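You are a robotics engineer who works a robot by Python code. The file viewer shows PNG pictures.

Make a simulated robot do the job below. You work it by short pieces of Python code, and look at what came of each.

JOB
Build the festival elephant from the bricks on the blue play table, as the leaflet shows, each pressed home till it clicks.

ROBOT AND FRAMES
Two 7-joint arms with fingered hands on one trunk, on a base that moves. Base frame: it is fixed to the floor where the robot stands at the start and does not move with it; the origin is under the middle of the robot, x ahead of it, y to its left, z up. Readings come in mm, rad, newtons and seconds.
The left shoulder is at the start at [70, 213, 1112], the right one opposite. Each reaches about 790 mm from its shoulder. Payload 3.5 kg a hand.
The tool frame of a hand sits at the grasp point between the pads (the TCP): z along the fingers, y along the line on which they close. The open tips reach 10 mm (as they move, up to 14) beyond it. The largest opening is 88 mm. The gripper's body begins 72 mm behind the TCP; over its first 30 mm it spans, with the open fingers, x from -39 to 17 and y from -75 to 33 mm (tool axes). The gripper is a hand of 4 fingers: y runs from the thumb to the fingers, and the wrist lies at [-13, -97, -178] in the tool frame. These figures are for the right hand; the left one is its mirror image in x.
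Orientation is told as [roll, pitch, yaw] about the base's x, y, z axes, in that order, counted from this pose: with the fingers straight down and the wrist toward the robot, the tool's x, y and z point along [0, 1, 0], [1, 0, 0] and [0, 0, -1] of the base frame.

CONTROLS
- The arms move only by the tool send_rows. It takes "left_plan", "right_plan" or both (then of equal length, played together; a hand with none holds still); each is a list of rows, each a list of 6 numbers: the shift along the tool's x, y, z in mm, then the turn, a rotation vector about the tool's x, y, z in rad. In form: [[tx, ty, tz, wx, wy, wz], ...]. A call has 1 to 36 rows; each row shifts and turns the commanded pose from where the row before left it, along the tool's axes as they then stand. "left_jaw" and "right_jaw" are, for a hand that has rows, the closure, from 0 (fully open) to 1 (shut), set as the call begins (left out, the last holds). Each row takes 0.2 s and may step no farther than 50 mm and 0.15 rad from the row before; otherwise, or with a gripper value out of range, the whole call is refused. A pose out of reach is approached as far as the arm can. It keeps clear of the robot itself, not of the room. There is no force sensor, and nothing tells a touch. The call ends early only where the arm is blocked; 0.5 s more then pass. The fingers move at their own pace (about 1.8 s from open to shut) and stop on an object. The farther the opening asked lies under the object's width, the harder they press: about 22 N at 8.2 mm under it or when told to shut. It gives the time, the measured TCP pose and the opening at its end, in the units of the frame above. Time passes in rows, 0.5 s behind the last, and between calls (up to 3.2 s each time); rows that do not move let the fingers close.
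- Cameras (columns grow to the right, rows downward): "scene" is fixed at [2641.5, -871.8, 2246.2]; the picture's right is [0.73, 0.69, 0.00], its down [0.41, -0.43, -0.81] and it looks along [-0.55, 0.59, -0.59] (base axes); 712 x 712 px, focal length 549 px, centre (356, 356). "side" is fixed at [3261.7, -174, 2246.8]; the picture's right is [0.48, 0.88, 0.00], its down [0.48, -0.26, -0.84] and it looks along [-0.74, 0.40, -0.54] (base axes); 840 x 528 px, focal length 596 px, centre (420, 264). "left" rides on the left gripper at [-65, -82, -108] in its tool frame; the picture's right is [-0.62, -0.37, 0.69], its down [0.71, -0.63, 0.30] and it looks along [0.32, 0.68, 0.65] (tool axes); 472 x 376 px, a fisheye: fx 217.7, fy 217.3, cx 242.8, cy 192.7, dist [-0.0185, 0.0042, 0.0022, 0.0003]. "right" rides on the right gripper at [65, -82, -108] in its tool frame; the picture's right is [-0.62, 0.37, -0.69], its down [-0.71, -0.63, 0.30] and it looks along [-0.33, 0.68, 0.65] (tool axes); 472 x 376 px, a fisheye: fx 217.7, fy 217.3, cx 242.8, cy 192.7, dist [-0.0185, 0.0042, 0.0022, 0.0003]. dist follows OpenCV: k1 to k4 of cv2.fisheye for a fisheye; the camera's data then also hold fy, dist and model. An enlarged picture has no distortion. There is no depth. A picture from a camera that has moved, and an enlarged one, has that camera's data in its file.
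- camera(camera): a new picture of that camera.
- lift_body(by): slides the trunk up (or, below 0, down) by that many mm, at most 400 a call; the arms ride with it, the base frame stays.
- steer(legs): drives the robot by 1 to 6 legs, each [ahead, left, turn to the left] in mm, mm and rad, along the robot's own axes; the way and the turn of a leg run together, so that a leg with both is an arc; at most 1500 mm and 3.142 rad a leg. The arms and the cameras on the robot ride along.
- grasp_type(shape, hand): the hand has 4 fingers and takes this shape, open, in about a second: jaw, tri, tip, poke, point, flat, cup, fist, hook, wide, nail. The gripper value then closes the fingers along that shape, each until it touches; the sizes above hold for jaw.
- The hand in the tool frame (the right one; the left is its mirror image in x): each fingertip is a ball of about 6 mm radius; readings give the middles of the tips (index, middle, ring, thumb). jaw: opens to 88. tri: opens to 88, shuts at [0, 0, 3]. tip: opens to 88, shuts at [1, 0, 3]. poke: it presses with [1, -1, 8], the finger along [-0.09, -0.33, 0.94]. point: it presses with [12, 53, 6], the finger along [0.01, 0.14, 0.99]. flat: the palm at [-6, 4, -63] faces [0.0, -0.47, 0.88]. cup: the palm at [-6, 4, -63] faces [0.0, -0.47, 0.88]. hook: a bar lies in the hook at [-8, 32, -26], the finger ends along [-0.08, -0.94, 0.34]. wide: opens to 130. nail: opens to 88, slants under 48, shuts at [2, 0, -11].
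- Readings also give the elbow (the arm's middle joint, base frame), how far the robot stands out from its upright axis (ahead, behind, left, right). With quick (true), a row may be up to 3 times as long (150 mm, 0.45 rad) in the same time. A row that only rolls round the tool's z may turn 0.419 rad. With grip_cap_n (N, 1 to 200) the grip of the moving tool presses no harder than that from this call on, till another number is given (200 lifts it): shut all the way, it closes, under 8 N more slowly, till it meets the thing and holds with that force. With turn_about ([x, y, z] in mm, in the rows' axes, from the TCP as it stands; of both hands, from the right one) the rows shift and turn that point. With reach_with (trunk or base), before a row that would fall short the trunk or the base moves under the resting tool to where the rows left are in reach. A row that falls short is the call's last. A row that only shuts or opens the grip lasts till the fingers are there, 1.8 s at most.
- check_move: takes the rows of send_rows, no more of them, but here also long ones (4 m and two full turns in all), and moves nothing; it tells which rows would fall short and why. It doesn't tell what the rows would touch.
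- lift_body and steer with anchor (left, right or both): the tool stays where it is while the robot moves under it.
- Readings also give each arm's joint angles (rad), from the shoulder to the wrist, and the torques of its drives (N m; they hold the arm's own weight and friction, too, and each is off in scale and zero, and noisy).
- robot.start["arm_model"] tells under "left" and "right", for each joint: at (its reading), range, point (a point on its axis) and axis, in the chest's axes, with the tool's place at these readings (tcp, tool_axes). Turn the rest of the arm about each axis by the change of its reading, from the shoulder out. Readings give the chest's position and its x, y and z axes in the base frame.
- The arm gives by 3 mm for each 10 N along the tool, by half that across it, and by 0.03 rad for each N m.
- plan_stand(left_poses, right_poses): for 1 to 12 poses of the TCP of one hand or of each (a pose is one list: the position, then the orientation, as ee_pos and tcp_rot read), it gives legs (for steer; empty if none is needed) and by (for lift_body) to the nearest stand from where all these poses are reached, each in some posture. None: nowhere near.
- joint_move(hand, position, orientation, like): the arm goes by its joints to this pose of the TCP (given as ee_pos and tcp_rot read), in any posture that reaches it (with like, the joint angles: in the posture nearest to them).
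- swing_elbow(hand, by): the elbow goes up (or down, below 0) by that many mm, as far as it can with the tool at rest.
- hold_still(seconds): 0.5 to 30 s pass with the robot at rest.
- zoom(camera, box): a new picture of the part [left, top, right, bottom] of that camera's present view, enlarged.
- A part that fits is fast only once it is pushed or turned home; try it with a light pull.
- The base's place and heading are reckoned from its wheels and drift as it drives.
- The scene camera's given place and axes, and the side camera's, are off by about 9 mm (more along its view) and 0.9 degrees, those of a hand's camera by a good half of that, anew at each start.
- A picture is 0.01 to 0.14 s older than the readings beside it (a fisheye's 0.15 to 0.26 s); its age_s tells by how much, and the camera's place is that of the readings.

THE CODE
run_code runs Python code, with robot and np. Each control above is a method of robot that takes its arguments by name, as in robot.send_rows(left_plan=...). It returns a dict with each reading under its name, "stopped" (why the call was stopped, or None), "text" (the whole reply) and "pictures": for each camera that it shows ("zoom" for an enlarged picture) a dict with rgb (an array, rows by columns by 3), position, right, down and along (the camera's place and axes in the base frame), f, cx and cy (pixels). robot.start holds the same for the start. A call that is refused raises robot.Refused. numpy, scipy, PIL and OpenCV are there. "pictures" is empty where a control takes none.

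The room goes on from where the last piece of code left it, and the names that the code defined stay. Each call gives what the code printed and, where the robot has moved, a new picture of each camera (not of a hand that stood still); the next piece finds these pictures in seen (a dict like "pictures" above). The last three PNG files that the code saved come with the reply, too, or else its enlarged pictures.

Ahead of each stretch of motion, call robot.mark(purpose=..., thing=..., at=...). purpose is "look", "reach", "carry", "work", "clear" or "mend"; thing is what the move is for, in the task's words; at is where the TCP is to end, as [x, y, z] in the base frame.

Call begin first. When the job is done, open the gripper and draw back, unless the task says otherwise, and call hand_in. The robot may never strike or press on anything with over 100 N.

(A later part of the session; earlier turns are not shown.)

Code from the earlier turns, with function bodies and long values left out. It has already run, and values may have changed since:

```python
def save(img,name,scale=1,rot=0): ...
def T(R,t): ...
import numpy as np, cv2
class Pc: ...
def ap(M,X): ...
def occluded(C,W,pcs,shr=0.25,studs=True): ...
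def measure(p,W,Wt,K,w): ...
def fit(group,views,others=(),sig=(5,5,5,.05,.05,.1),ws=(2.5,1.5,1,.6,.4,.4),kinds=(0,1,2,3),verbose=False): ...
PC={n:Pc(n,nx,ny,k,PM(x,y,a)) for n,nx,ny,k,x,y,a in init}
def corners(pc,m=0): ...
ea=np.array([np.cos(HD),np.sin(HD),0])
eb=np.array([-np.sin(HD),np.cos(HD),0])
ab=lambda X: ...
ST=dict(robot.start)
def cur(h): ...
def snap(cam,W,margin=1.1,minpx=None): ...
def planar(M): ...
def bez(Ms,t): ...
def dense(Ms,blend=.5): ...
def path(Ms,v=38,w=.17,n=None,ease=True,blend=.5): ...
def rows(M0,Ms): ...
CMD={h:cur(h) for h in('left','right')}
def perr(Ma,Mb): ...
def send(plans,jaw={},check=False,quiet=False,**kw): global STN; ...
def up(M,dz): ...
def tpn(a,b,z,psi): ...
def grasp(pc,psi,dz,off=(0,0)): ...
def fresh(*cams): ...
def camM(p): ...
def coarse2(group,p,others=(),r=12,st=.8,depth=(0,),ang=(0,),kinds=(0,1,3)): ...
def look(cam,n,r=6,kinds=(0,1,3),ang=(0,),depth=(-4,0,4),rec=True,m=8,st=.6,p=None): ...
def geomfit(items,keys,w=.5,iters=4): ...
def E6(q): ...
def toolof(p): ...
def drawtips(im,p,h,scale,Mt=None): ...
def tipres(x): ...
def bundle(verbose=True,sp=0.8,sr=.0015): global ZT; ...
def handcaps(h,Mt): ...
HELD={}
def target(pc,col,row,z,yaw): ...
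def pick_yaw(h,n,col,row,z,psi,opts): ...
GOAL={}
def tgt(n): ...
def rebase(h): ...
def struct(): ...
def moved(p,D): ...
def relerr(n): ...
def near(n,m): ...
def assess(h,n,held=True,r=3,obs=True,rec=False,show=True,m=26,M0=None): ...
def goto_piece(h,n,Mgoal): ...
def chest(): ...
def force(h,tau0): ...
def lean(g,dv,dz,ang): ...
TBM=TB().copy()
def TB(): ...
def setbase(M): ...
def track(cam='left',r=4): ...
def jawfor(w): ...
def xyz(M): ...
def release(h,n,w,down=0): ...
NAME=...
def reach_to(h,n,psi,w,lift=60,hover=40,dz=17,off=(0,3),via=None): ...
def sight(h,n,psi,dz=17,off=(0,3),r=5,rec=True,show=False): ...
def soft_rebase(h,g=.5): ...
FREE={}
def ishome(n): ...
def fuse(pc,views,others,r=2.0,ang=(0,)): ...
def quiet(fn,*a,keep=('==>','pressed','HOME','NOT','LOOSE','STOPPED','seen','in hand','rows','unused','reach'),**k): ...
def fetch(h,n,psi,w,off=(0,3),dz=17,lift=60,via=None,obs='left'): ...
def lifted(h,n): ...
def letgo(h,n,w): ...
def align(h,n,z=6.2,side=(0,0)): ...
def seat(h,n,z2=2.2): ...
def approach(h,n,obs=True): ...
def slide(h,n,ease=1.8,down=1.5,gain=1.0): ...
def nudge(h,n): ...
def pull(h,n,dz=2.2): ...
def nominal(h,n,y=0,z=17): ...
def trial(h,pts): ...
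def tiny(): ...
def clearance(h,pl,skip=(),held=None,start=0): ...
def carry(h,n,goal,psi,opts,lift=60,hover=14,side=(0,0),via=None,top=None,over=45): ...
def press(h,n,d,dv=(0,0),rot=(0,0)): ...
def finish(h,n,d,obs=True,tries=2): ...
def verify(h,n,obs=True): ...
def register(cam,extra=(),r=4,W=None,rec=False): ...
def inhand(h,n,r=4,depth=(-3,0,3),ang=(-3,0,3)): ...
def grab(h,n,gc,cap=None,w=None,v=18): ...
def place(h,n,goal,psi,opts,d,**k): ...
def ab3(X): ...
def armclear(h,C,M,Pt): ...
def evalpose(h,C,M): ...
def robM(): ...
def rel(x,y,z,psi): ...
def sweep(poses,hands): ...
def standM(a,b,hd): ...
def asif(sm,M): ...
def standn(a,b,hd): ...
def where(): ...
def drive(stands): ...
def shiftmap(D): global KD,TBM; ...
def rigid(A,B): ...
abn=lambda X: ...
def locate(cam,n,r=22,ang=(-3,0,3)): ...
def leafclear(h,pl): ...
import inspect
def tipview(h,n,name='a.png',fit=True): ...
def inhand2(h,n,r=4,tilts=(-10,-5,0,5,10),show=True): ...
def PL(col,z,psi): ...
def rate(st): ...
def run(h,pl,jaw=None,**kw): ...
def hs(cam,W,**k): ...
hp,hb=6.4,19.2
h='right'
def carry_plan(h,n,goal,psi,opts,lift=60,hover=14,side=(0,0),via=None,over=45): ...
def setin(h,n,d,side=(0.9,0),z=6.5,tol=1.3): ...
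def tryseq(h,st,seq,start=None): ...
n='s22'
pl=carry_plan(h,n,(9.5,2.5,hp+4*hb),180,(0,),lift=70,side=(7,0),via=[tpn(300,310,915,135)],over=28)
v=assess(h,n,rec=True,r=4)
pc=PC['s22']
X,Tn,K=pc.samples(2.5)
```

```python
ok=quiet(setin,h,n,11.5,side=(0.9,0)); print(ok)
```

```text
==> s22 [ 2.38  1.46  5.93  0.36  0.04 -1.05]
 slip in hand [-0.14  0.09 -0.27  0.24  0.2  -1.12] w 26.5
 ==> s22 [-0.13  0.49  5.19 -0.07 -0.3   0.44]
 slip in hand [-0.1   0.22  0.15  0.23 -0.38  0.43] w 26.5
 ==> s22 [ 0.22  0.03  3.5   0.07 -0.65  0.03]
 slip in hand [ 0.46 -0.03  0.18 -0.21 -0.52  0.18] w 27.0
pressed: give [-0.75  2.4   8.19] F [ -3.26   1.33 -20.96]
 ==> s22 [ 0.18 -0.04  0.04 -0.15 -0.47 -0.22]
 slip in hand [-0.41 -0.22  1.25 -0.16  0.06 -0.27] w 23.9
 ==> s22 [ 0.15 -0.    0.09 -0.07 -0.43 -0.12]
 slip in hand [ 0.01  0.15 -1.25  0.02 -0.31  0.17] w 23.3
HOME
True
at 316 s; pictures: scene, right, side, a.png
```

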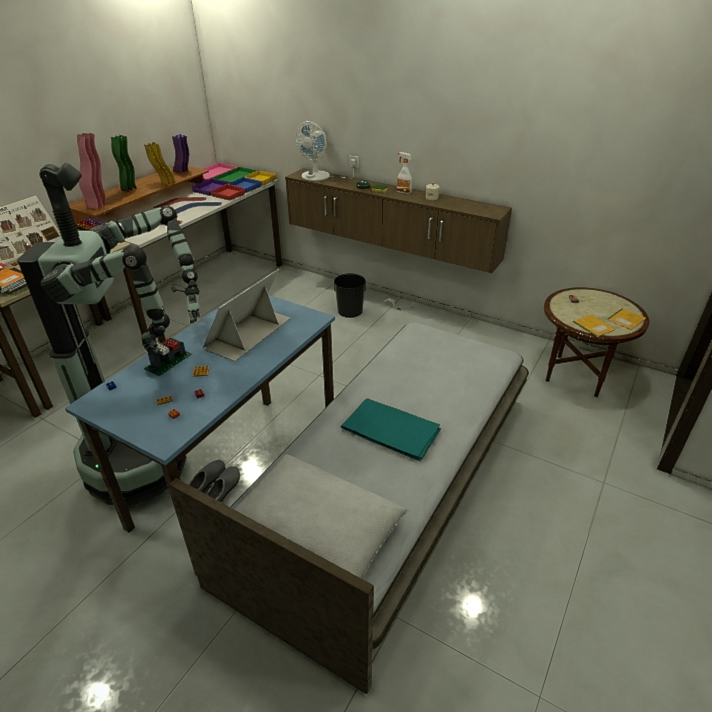

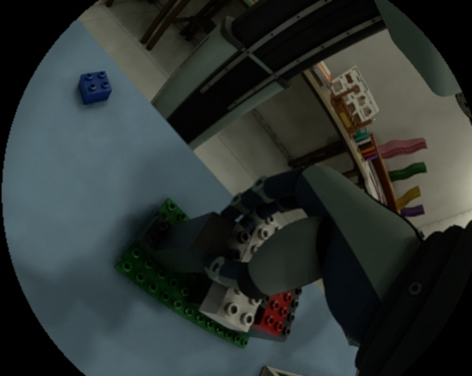

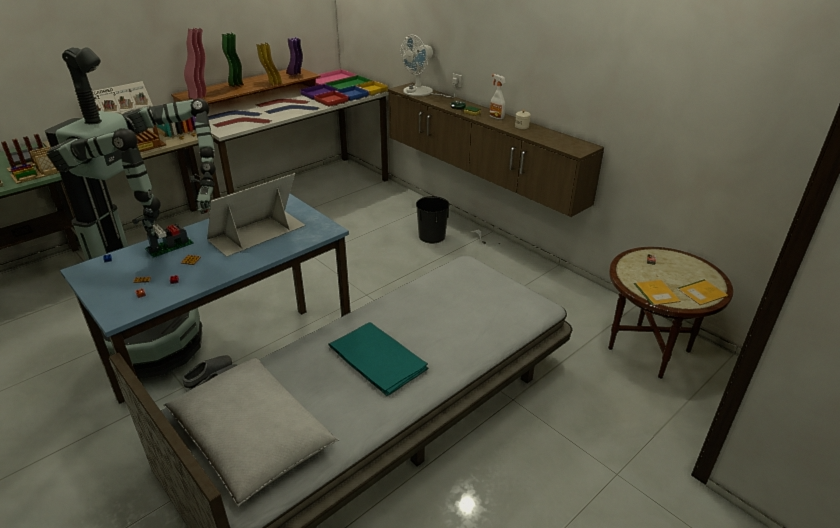

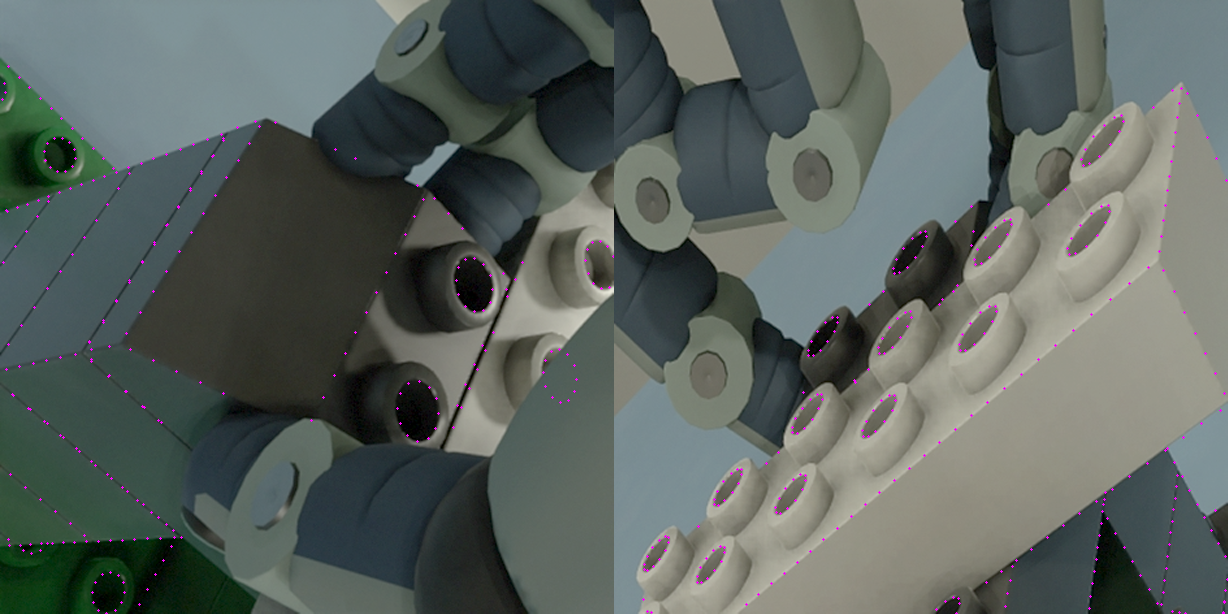

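```python
letgo(h,n,50)
h='left'; n='redpl'
p2=inhand2(h,n,tilts=(-3,0,3),show=False); tiny()
GOAL[n]=(7.5,2.5,hp+5*hb,pick_yaw(h,n,7.5,2.5,hp+5*hb,-90,(0,90,180,-90))); soft_rebase(h,.7)
hov=up(tgt(n),15)@np.linalg.inv(HELD[h,n]); c=CMD[h]
print('tool z axis (table frame)',(np.linalg.inv(TBM)@hov)[:3,2]@ea,(np.linalg.inv(TBM)@hov)[:3,2]@eb)
plL=path([c,tpn(105,560,935,-62),up(hov,30),hov],v=30)
cR=CMD['right']; plR=path([cR,up(cR,45),tpn(250,290,890,130)],n=len(plL)-2)
print(len(plL),len(plR),clearance(h,plL,held=n),clearance('right',plR))
print(send({h:plL+[up(hov,-15),up(hov,-26)],'right':plR},check=True).split('\nleft fingertips')[0])
Ti=np.linalg.inv(TBM)
print([(ab(ap(Ti,a[:3,3])).round().tolist(),round(a[2,3]),ab(ap(Ti,b[:3,3])).round().tolist()) for a,b in zip(plL,plR+[plR[-1]]*3)], leafclear(h,plL))
```

```text
lifted [1.39 2.04]
in hand redpl [ -0.4    0.12  -1.59 -19.28  -4.7   89.7 ] inl 0.93 n 89 w 25.3
tool z axis (table frame) -0.33002467681990466 -0.07826076674322695
11 9 [(94, 's24'), (79, 's24'), (62, 's24'), (53, 's24'), (52, 's24'), (57, 's24'), (54, 'white'), (39, 'white'), (32, 'white'), (19, 's22'), (10, 's22')] [(0, 'white'), (0, 's22'), (7, 's22'), (10, 's22'), (24, 's22'), (43, 'white'), (62, 'white'), (81, 'white'), (92, 'white')]
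every row is in reach
[([100.0, 632.0], 888, [118.0, 372.0]), ([101.0, 613.0], 900, [132.0, 364.0]), ([103.0, 588.0], 913, [152.0, 351.0]), ([105.0, 561.0], 923, [171.0, 339.0]), ([107.0, 533.0], 930, [191.0, 327.0]), ([109.0, 504.0], 933, [211.0, 315.0]), ([112.0, 476.0], 933, [230.0, 302.0]), ([114.0, 447.0], 929, [244.0, 294.0]), ([116.0, 419.0], 921, [250.0, 290.0]), ([117.0, 405.0], 908, [250.0, 290.0]), ([117.0, 404.0], 899, [250.0, 290.0])] [86, 94, 109, 125, 138, 146, 146, 144, 128, 119, 115]
at 318 s; pictures: scene, right, side
```

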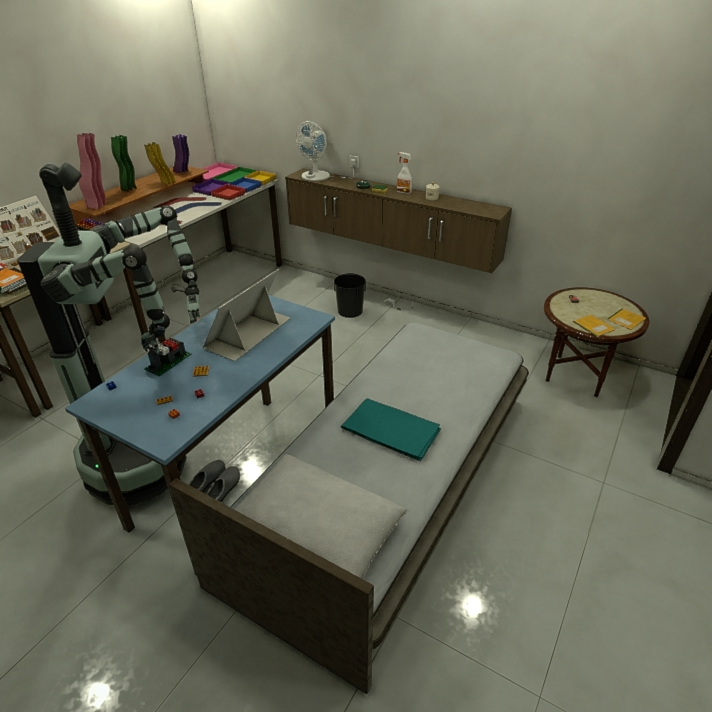

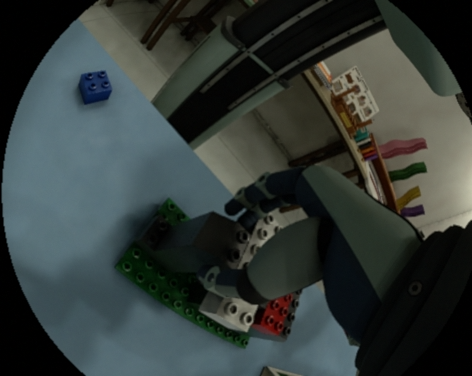

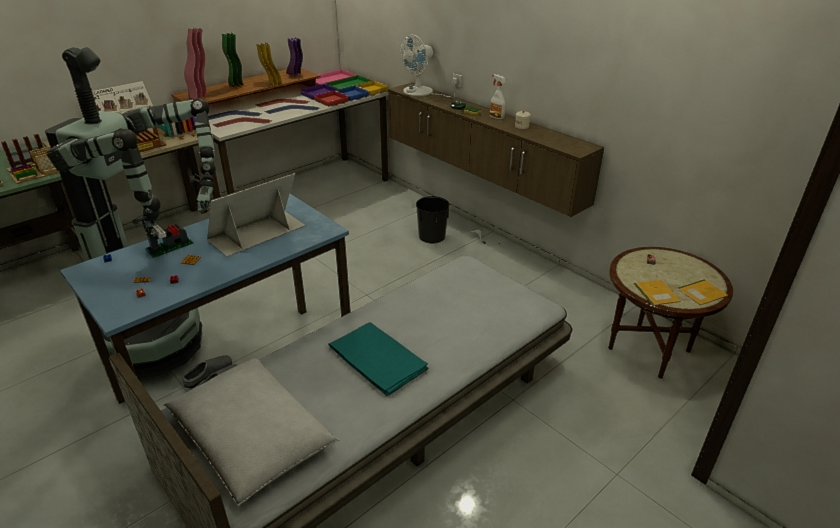

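```python
ub=PC['base'].M[:3,0]
c1=T(cR[:3,:3],cR[:3,3]+ub*1.5+[0,0,10]); c2=T(cR[:3,:3],cR[:3,3]+ub*3+[0,0,30])
plR=[c1,c2]+path([c2,up(c2,18),tpn(250,290,890,130)],ease=False,n=8)
plL=path([c,tpn(105,560,935,-62),up(hov,30),hov],v=30,n=13)
print(clearance('right',plR)); print(send({h:plL,'right':plR},check=True).split('\nleft fingertips')[0])
robot.mark(purpose='carry',thing=NAME[n],at=xyz(tgt(n)@np.linalg.inv(HELD[h,n])))
send({h:plL,'right':plR})
p=track('right')
v=assess(h,n,r=4)
```

```text
[(0, 'white'), (5, 'white'), (15, 's22'), (17, 's22'), (16, 's22'), (21, 's22'), (35, 's22'), (50, 'white'), (67, 'white'), (86, 'white')]
every row is in reach
left 13 rows; err [ 0.17  0.01 -1.33 -0.02 -0.    0.12] w 25.1 q [ 1.67 -0.06  0.78  1.46  0.16 -0.74 -1.71] chest z 1255.2
right 13 rows; err [-1.14  3.17 -0.57 -0.31 -0.12 -0.15] w 48.9 q [ 2.    0.36 -0.29  1.82 -0.71 -0.46 -1.96] chest z 1255.2
 reg right [-0.96  1.68 -0.87 -0.11  0.08  0.38] inl 0.85 n 1000
 reg left [ 2.25  0.72 -0.15  0.02 -0.09 -0.23] inl 0.85 n 427
 reg right [ 0.29 -0.07 -0.68 -0.09  0.07 -0.02] inl 0.85 n 1004
    left [ 0.6  -2.35 15.85  1.69 -4.2   2.04] 0.93/82 | right [ 0.64 -2.45 16.08  1.09 -4.05  1.92] 0.83/23
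 ==> redpl [ 0.53 -2.41 15.95  1.45 -4.12  1.98] sd [0.18 0.22 0.22 0.41 0.45 0.3 ]
 slip in hand [-0.34  1.08  0.13 -4.67 -1.45  0.56] w 25.1
at 321 s; pictures: scene, right, left, side, a.png
```

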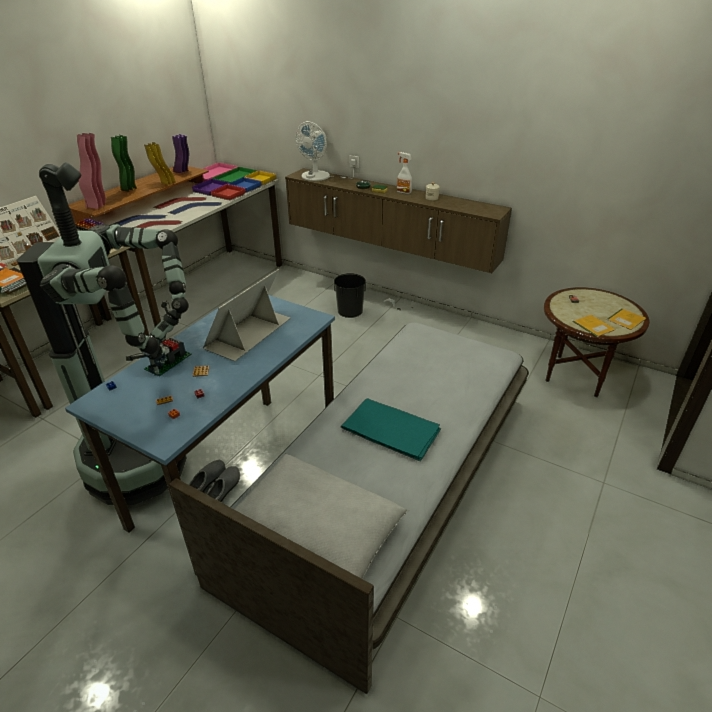

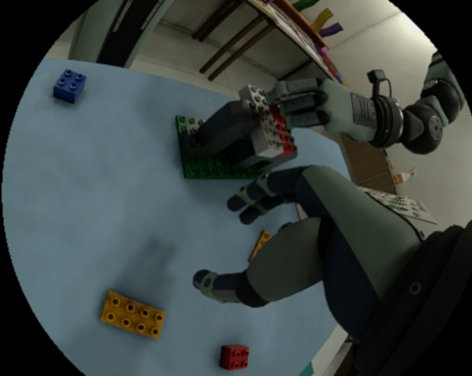

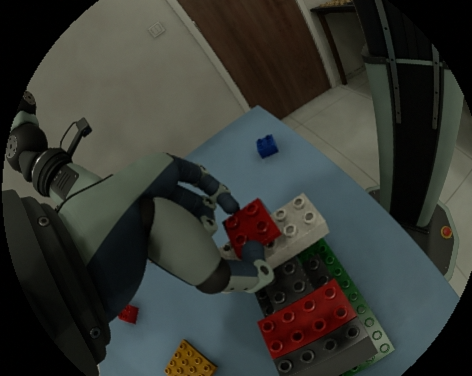

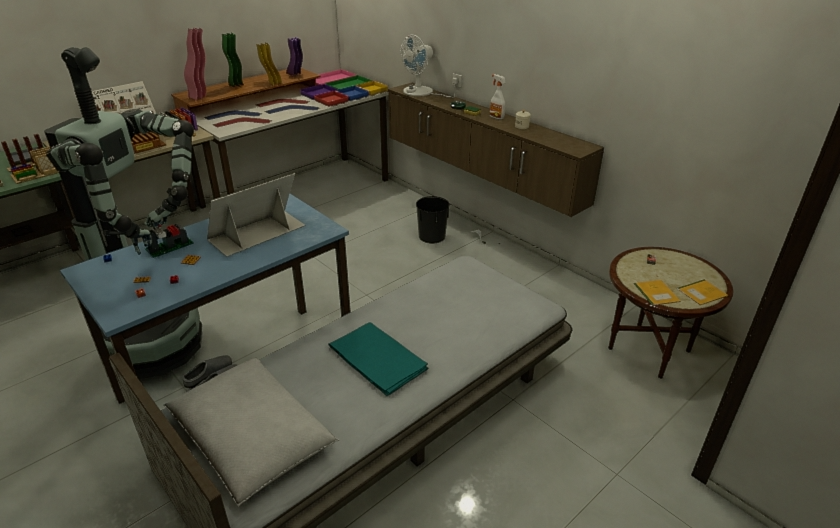

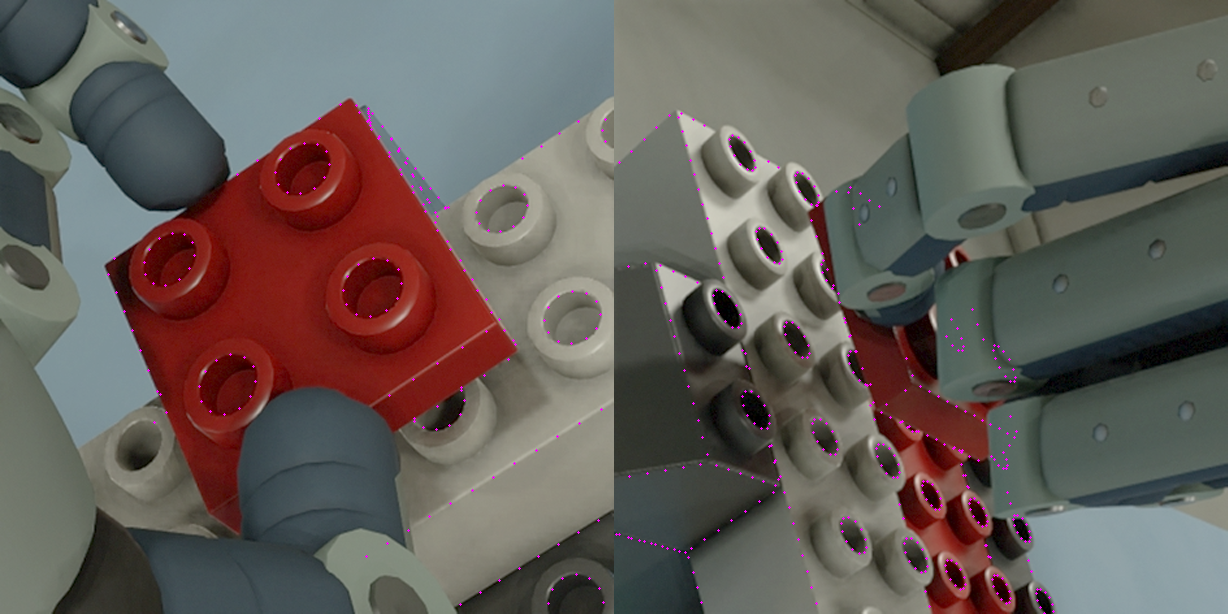

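```python
pc=PC[n]
pz=snap('right',corners(pc,2),margin=1.0)
save(np.clip(255*(pz['rgb']/255.)**(1/1.8),0,255).astype(np.uint8),'a.png',2,rot=-70)
print('tips in piece frame',ap(np.linalg.inv(HELD[h,n]),np.array(ST[h+'_fingertips'])).round(1).tolist(), ST[h+'_fingertips'])
```

```text
tips in piece frame [[-19.2, -2.5, 12.3], [1.7, -25.2, 44.0], [2.7, -40.1, 44.2], [19.6, -3.3, 11.0]] [[-2.6, 18.0, -10.9], [7.3, -2.9, -48.6], [21.1, -4.0, -54.1], [-1.7, -20.8, -10.0]]
at 321 s; pictures: a.png
```

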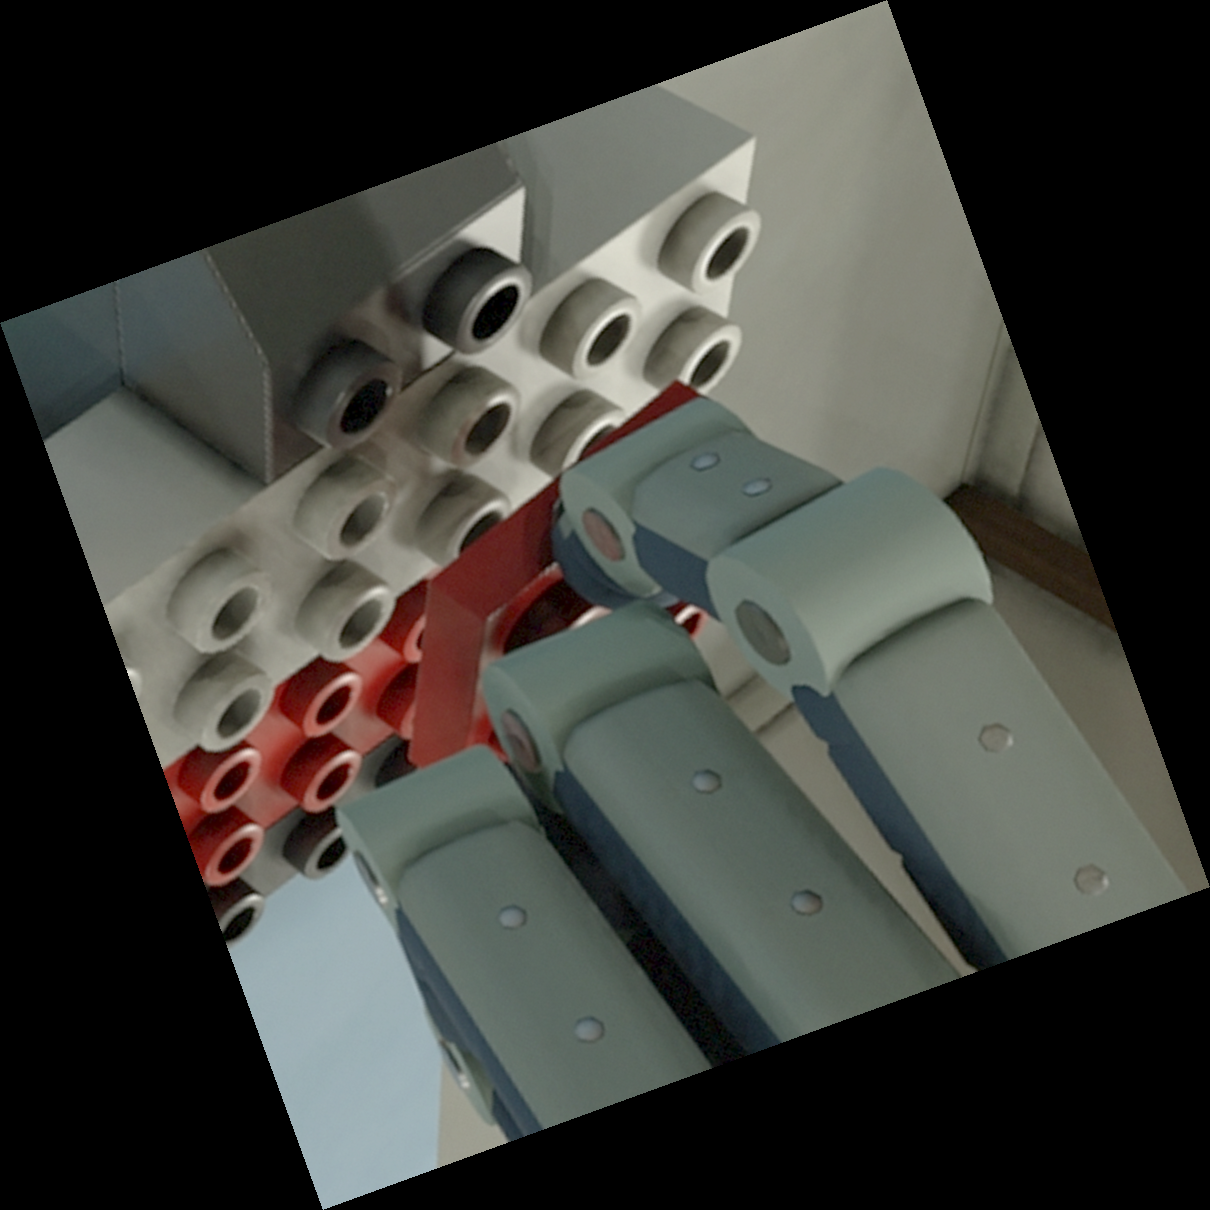

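```python
def align(h,n,z=6.2,side=(0,0)):
    Tg=tgt(n); Tg=T(Tg[:3,:3],Tg[:3,3]+PC['base'].M[:3,:2]@np.array(side,float))
    g=goto_piece(h,n,up(Tg,z)); dz=CMD[h][2,3]-g[2,3]
    send({h:[up(g,dz*.6),up(g,dz*.2),g] if dz>3 else [up(g,dz*.4),g]},quiet=True)
align(h,n,z=6.8); v=assess(h,n)
```

```text
reg left [ 2.62 -0.97 -0.71 -0.    0.13 -0.19] inl 0.8 n 444
 reg right [ 1.12 -1.41 -0.61 -0.06  0.11 -0.01] inl 0.84 n 965
    left [-2.65 -0.2   6.48  0.52 -0.02 -0.08] 0.84/82 | (right unused)
 ==> redpl [-2.65 -0.2   6.48  0.51 -0.02 -0.08] sd [0.23 0.4  0.53 0.71 0.63 0.31]
 slip in hand [ 0.08  0.05 -0.04  0.05 -0.43  0.07] w 25.1
at 322 s; pictures: scene, left, side, a.png
```

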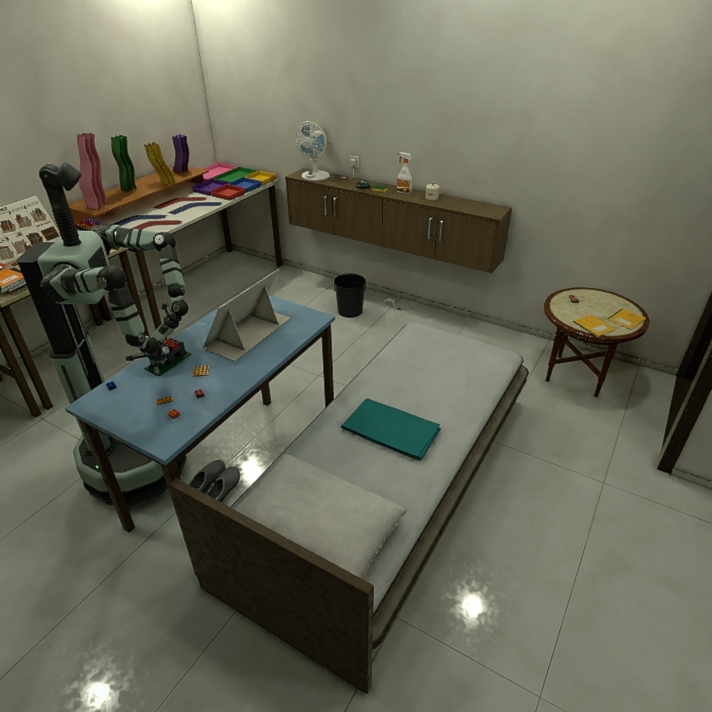

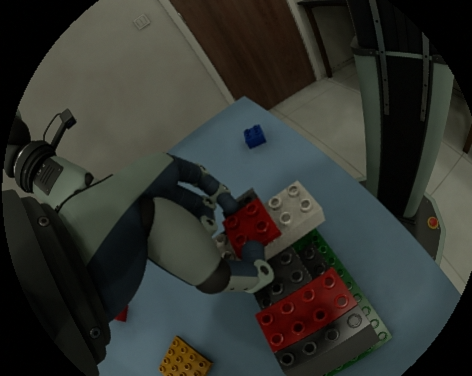

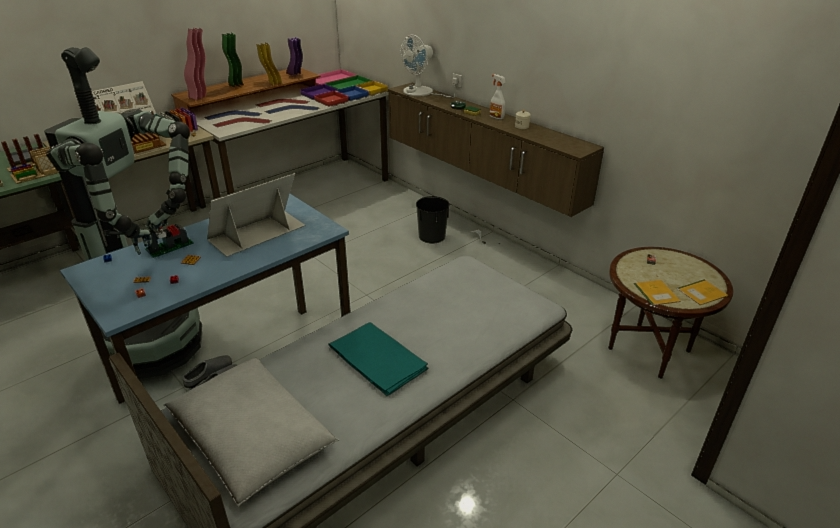

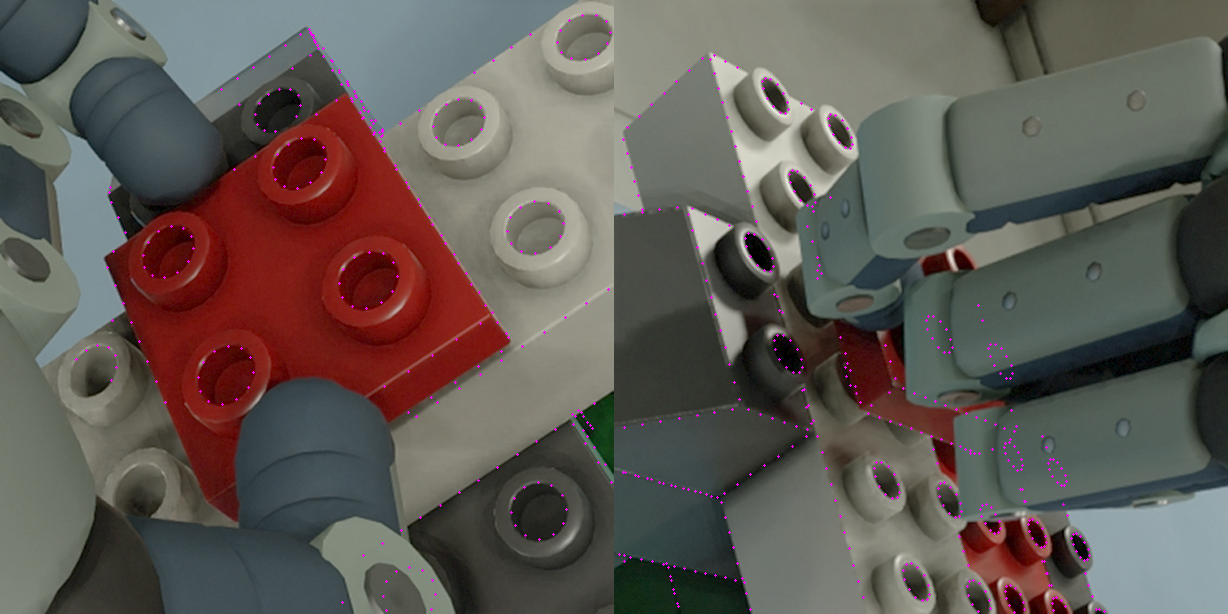

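```python
align(h,n,z=6.0); v=assess(h,n)
```

```text
reg left [ 2.65 -0.52 -0.01 -0.06 -0.06 -0.28] inl 0.8 n 441
 reg right [ 0.87 -0.96 -0.66 -0.14  0.04 -0.02] inl 0.84 n 946
    left [ 0.81 -0.23  5.31 -0.08  0.25 -0.04] 0.85/82 | (right unused)
 ==> redpl [ 0.81 -0.23  5.31 -0.08  0.25 -0.04] sd [0.22 0.4  0.54 0.73 0.61 0.31]
 slip in hand [ 0.    0.01  0.01  0.01 -0.09  0.  ] w 25.1
at 323 s; pictures: scene, side, a.png
```

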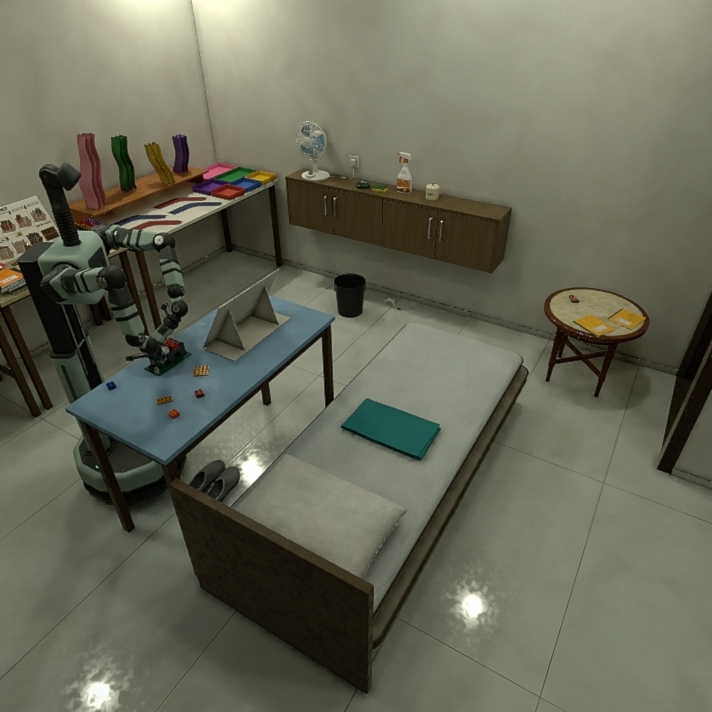

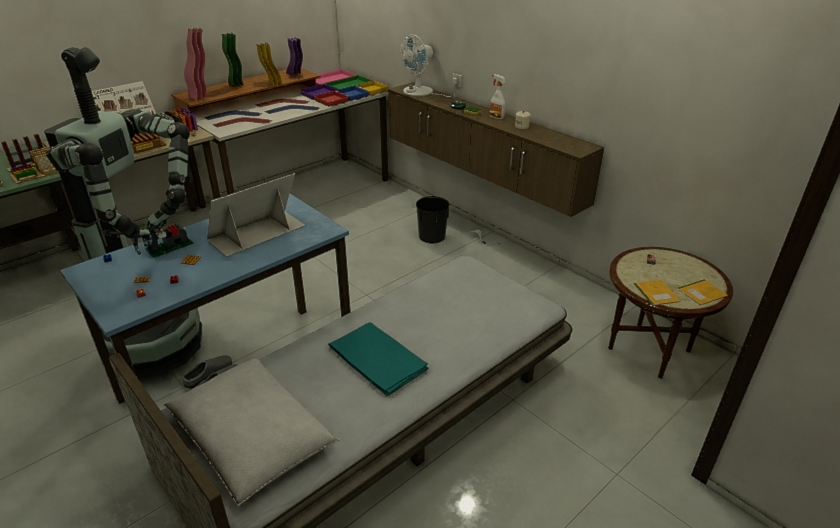

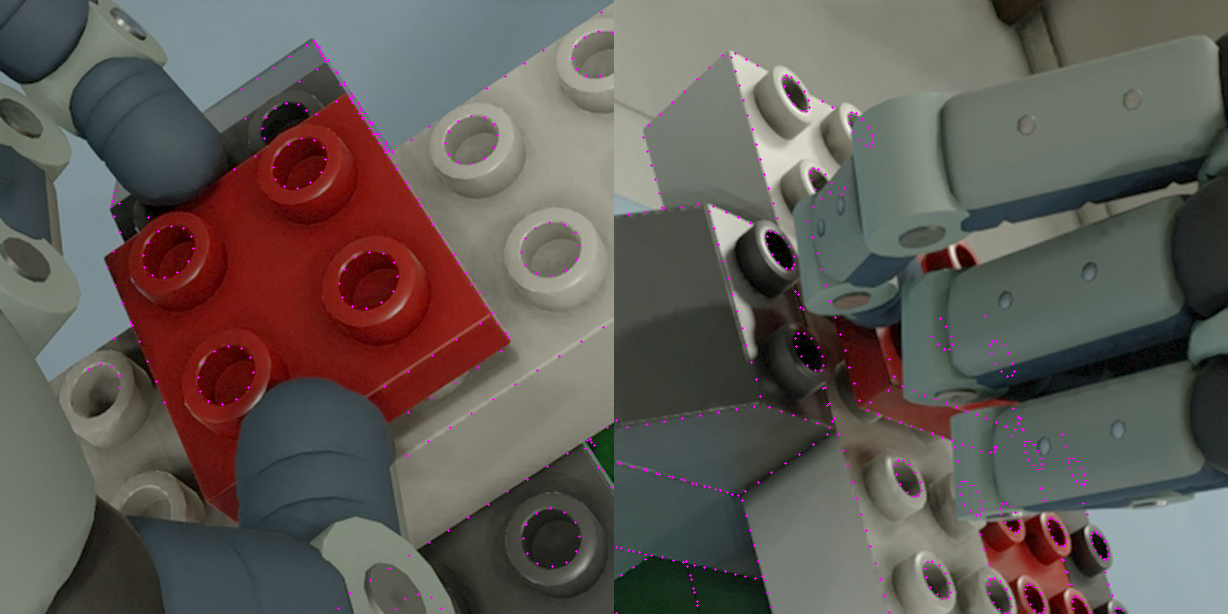

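```python
seat(h,n,z2=2.6); v=assess(h,n); print('give',cur(h)[:3,3]-CMD[h][:3,3]-FREE[h][1],'F',force(h,FREE[h][0]))
```

```text
reg left [ 2.58  0.12 -1.34 -0.    0.04 -0.29] inl 0.79 n 445
 reg right [ 0.87 -1.08 -0.52 -0.15  0.04  0.  ] inl 0.85 n 949
    left [ 0.45  0.99  4.8  -0.06  4.29  0.15] 0.91/80 | (right unused)
 ==> redpl [ 0.46  0.99  4.8  -0.06  4.29  0.15] sd [0.23 0.43 0.57 0.57 0.57 0.31]
 slip in hand [ 0.43 -1.46 -0.15  3.81  0.16  1.71] w 25.7
give [0.14 0.55 1.01] F [ 0.03 -1.6  -3.26]
at 324 s; pictures: scene, side, a.png
```

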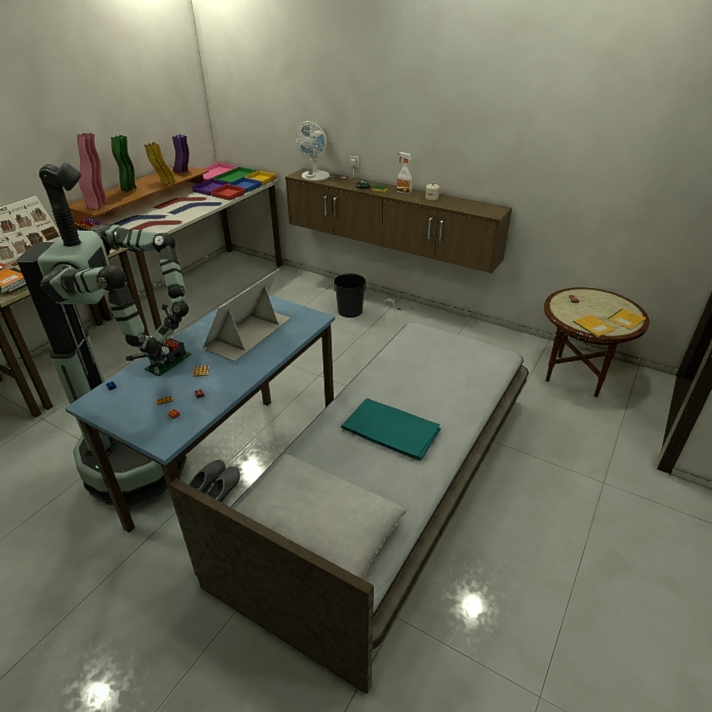

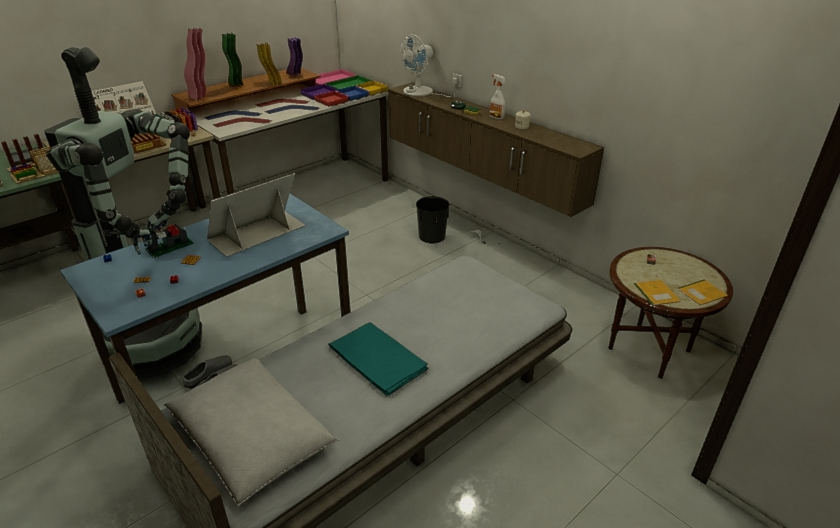

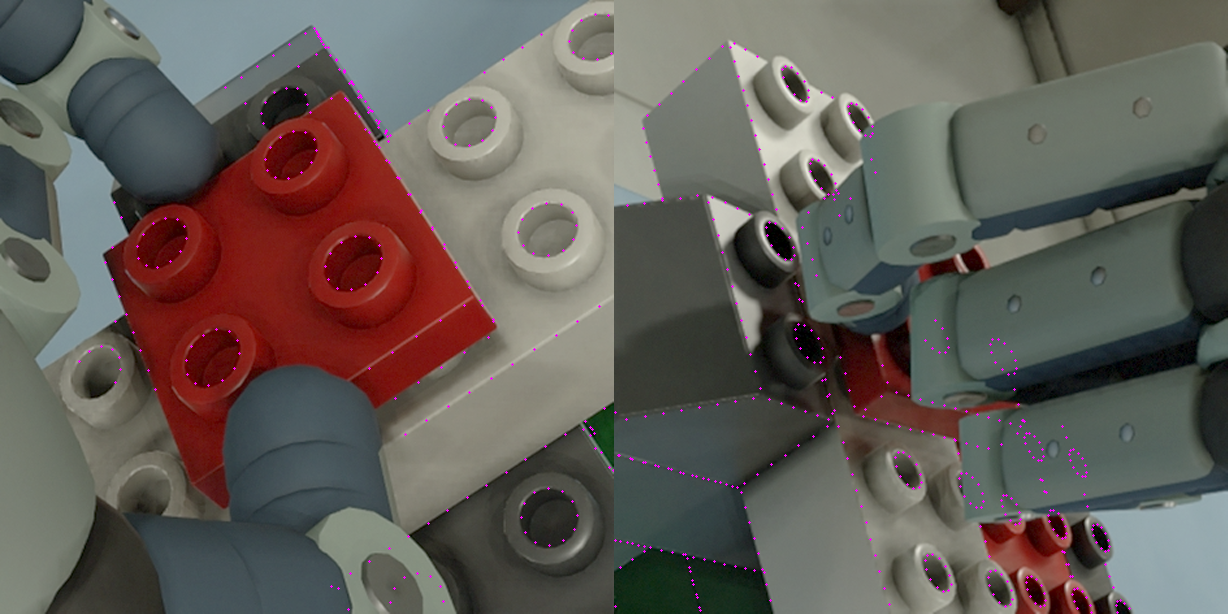

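```python
slide(h,n,ease=1.5,down=2.7,gain=.9); v=assess(h,n); print('give',cur(h)[:3,3]-CMD[h][:3,3]-FREE[h][1],'F',force(h,FREE[h][0]))
```

```text
reg left [ 3.39 -1.95 -0.04 -0.07 -0.02 -0.58] inl 0.79 n 466
 reg right [ 0.06 -1.81 -0.6  -0.17  0.03 -0.22] inl 0.83 n 953
    left [-0.05  0.11  3.8  -1.94 -0.68  0.06] 0.95/78 | (right unused)
 ==> redpl [-0.04  0.11  3.79 -1.94 -0.68  0.06] sd [0.24 0.46 0.54 0.66 0.56 0.32]
 slip in hand [-0.3  -0.08 -0.37 -0.87  2.17 -0.53] w 25.5
give [-0.49  0.43  2.43] F [ 0.5  -1.73 -5.87]
at 325 s; pictures: scene, left, side, a.png
```

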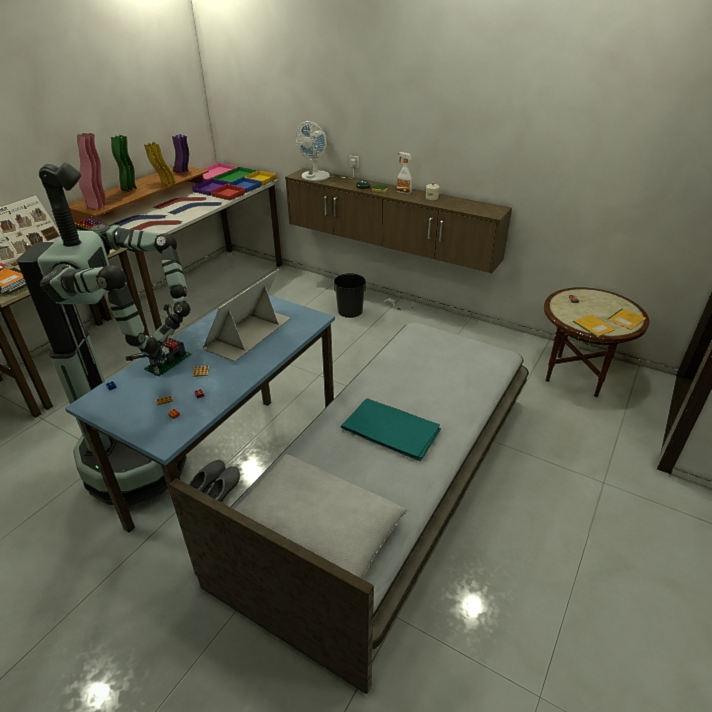

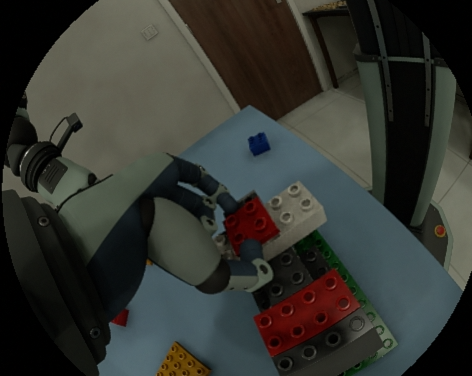

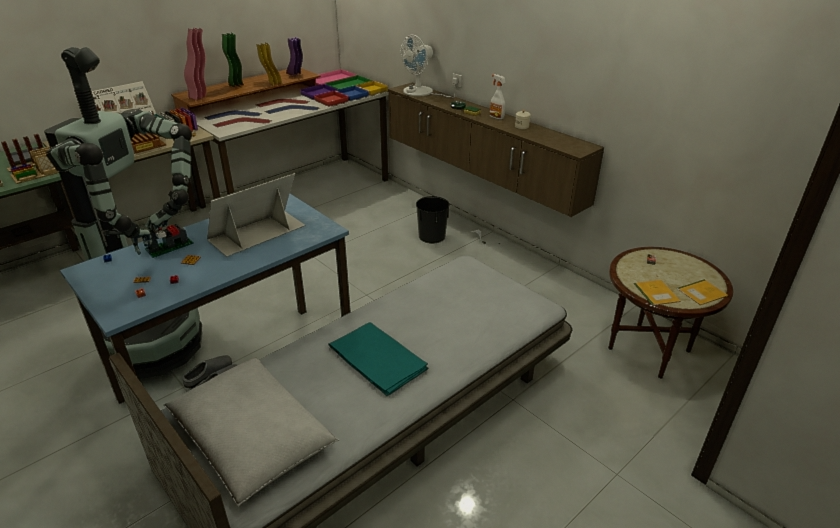

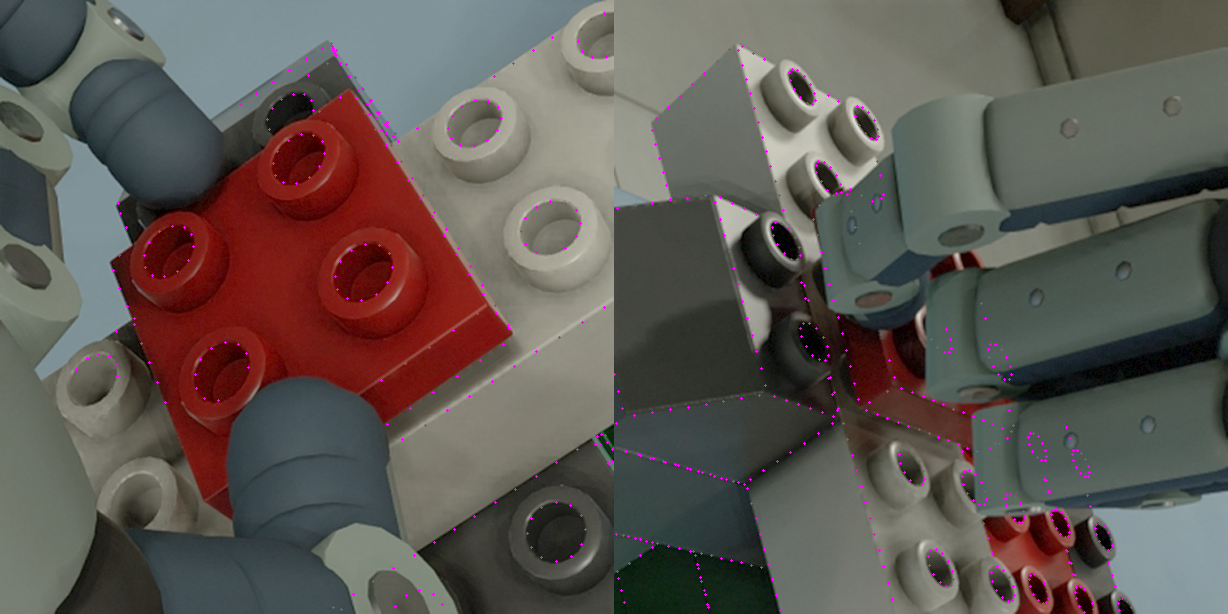

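```python
def press2(h,n,d,dv=(0,0),cap=None,jaw=None):
    g=CMD[h]; B=PC['base'].M[:3,:3]; k=int(np.ceil(d/3.0))
    robot.mark(purpose='work',thing='press the '+NAME[n]+' home',at=xyz(tgt(n)@np.linalg.inv(HELD.get((h,n),np.eye(4)))))
    pl=[T(g[:3,:3],g[:3,3]+B@np.array([dv[0],dv[1],-d])*(i+1)/k) for i in range(k)]
    send({h:pl},jaw={} if jaw is None else {h:jaw},quiet=True,**({} if cap is None else dict(grip_cap_n=cap)))
    print('pressed: give',cur(h)[:3,3]-CMD[h][:3,3]-FREE[h][1],'F',force(h,FREE[h][0]),'w',ST[h+'_width'])
press2(h,n,8.5,dv=(0,-.6),cap=10)
v=assess(h,n,M0=up(tgt(n),1.0),r=2)
```

```text
pressed: give [ 0.3  -0.25  6.53] F [ -1.04  -0.94 -14.6 ] w 26.6
 reg left [ 2.62 -0.97 -1.63  0.03 -0.06 -0.44] inl 0.78 n 471
 reg right [ 1.66 -2.74 -0.59 -0.21 -0.09 -0.23] inl 0.86 n 932
    left [ 0.96  0.54  0.55 -3.08  1.84  0.23] 0.70/56 | (right unused)
 ==> redpl [ 1.01  0.56  0.49 -2.99  1.84  0.25] sd [0.43 1.18 1.43 2.27 2.5  0.81]
 slip in hand [-0.61 -0.72 -0.09  2.39  1.19  1.24] w 26.6
at 326 s; pictures: scene, left, side, a.png
```

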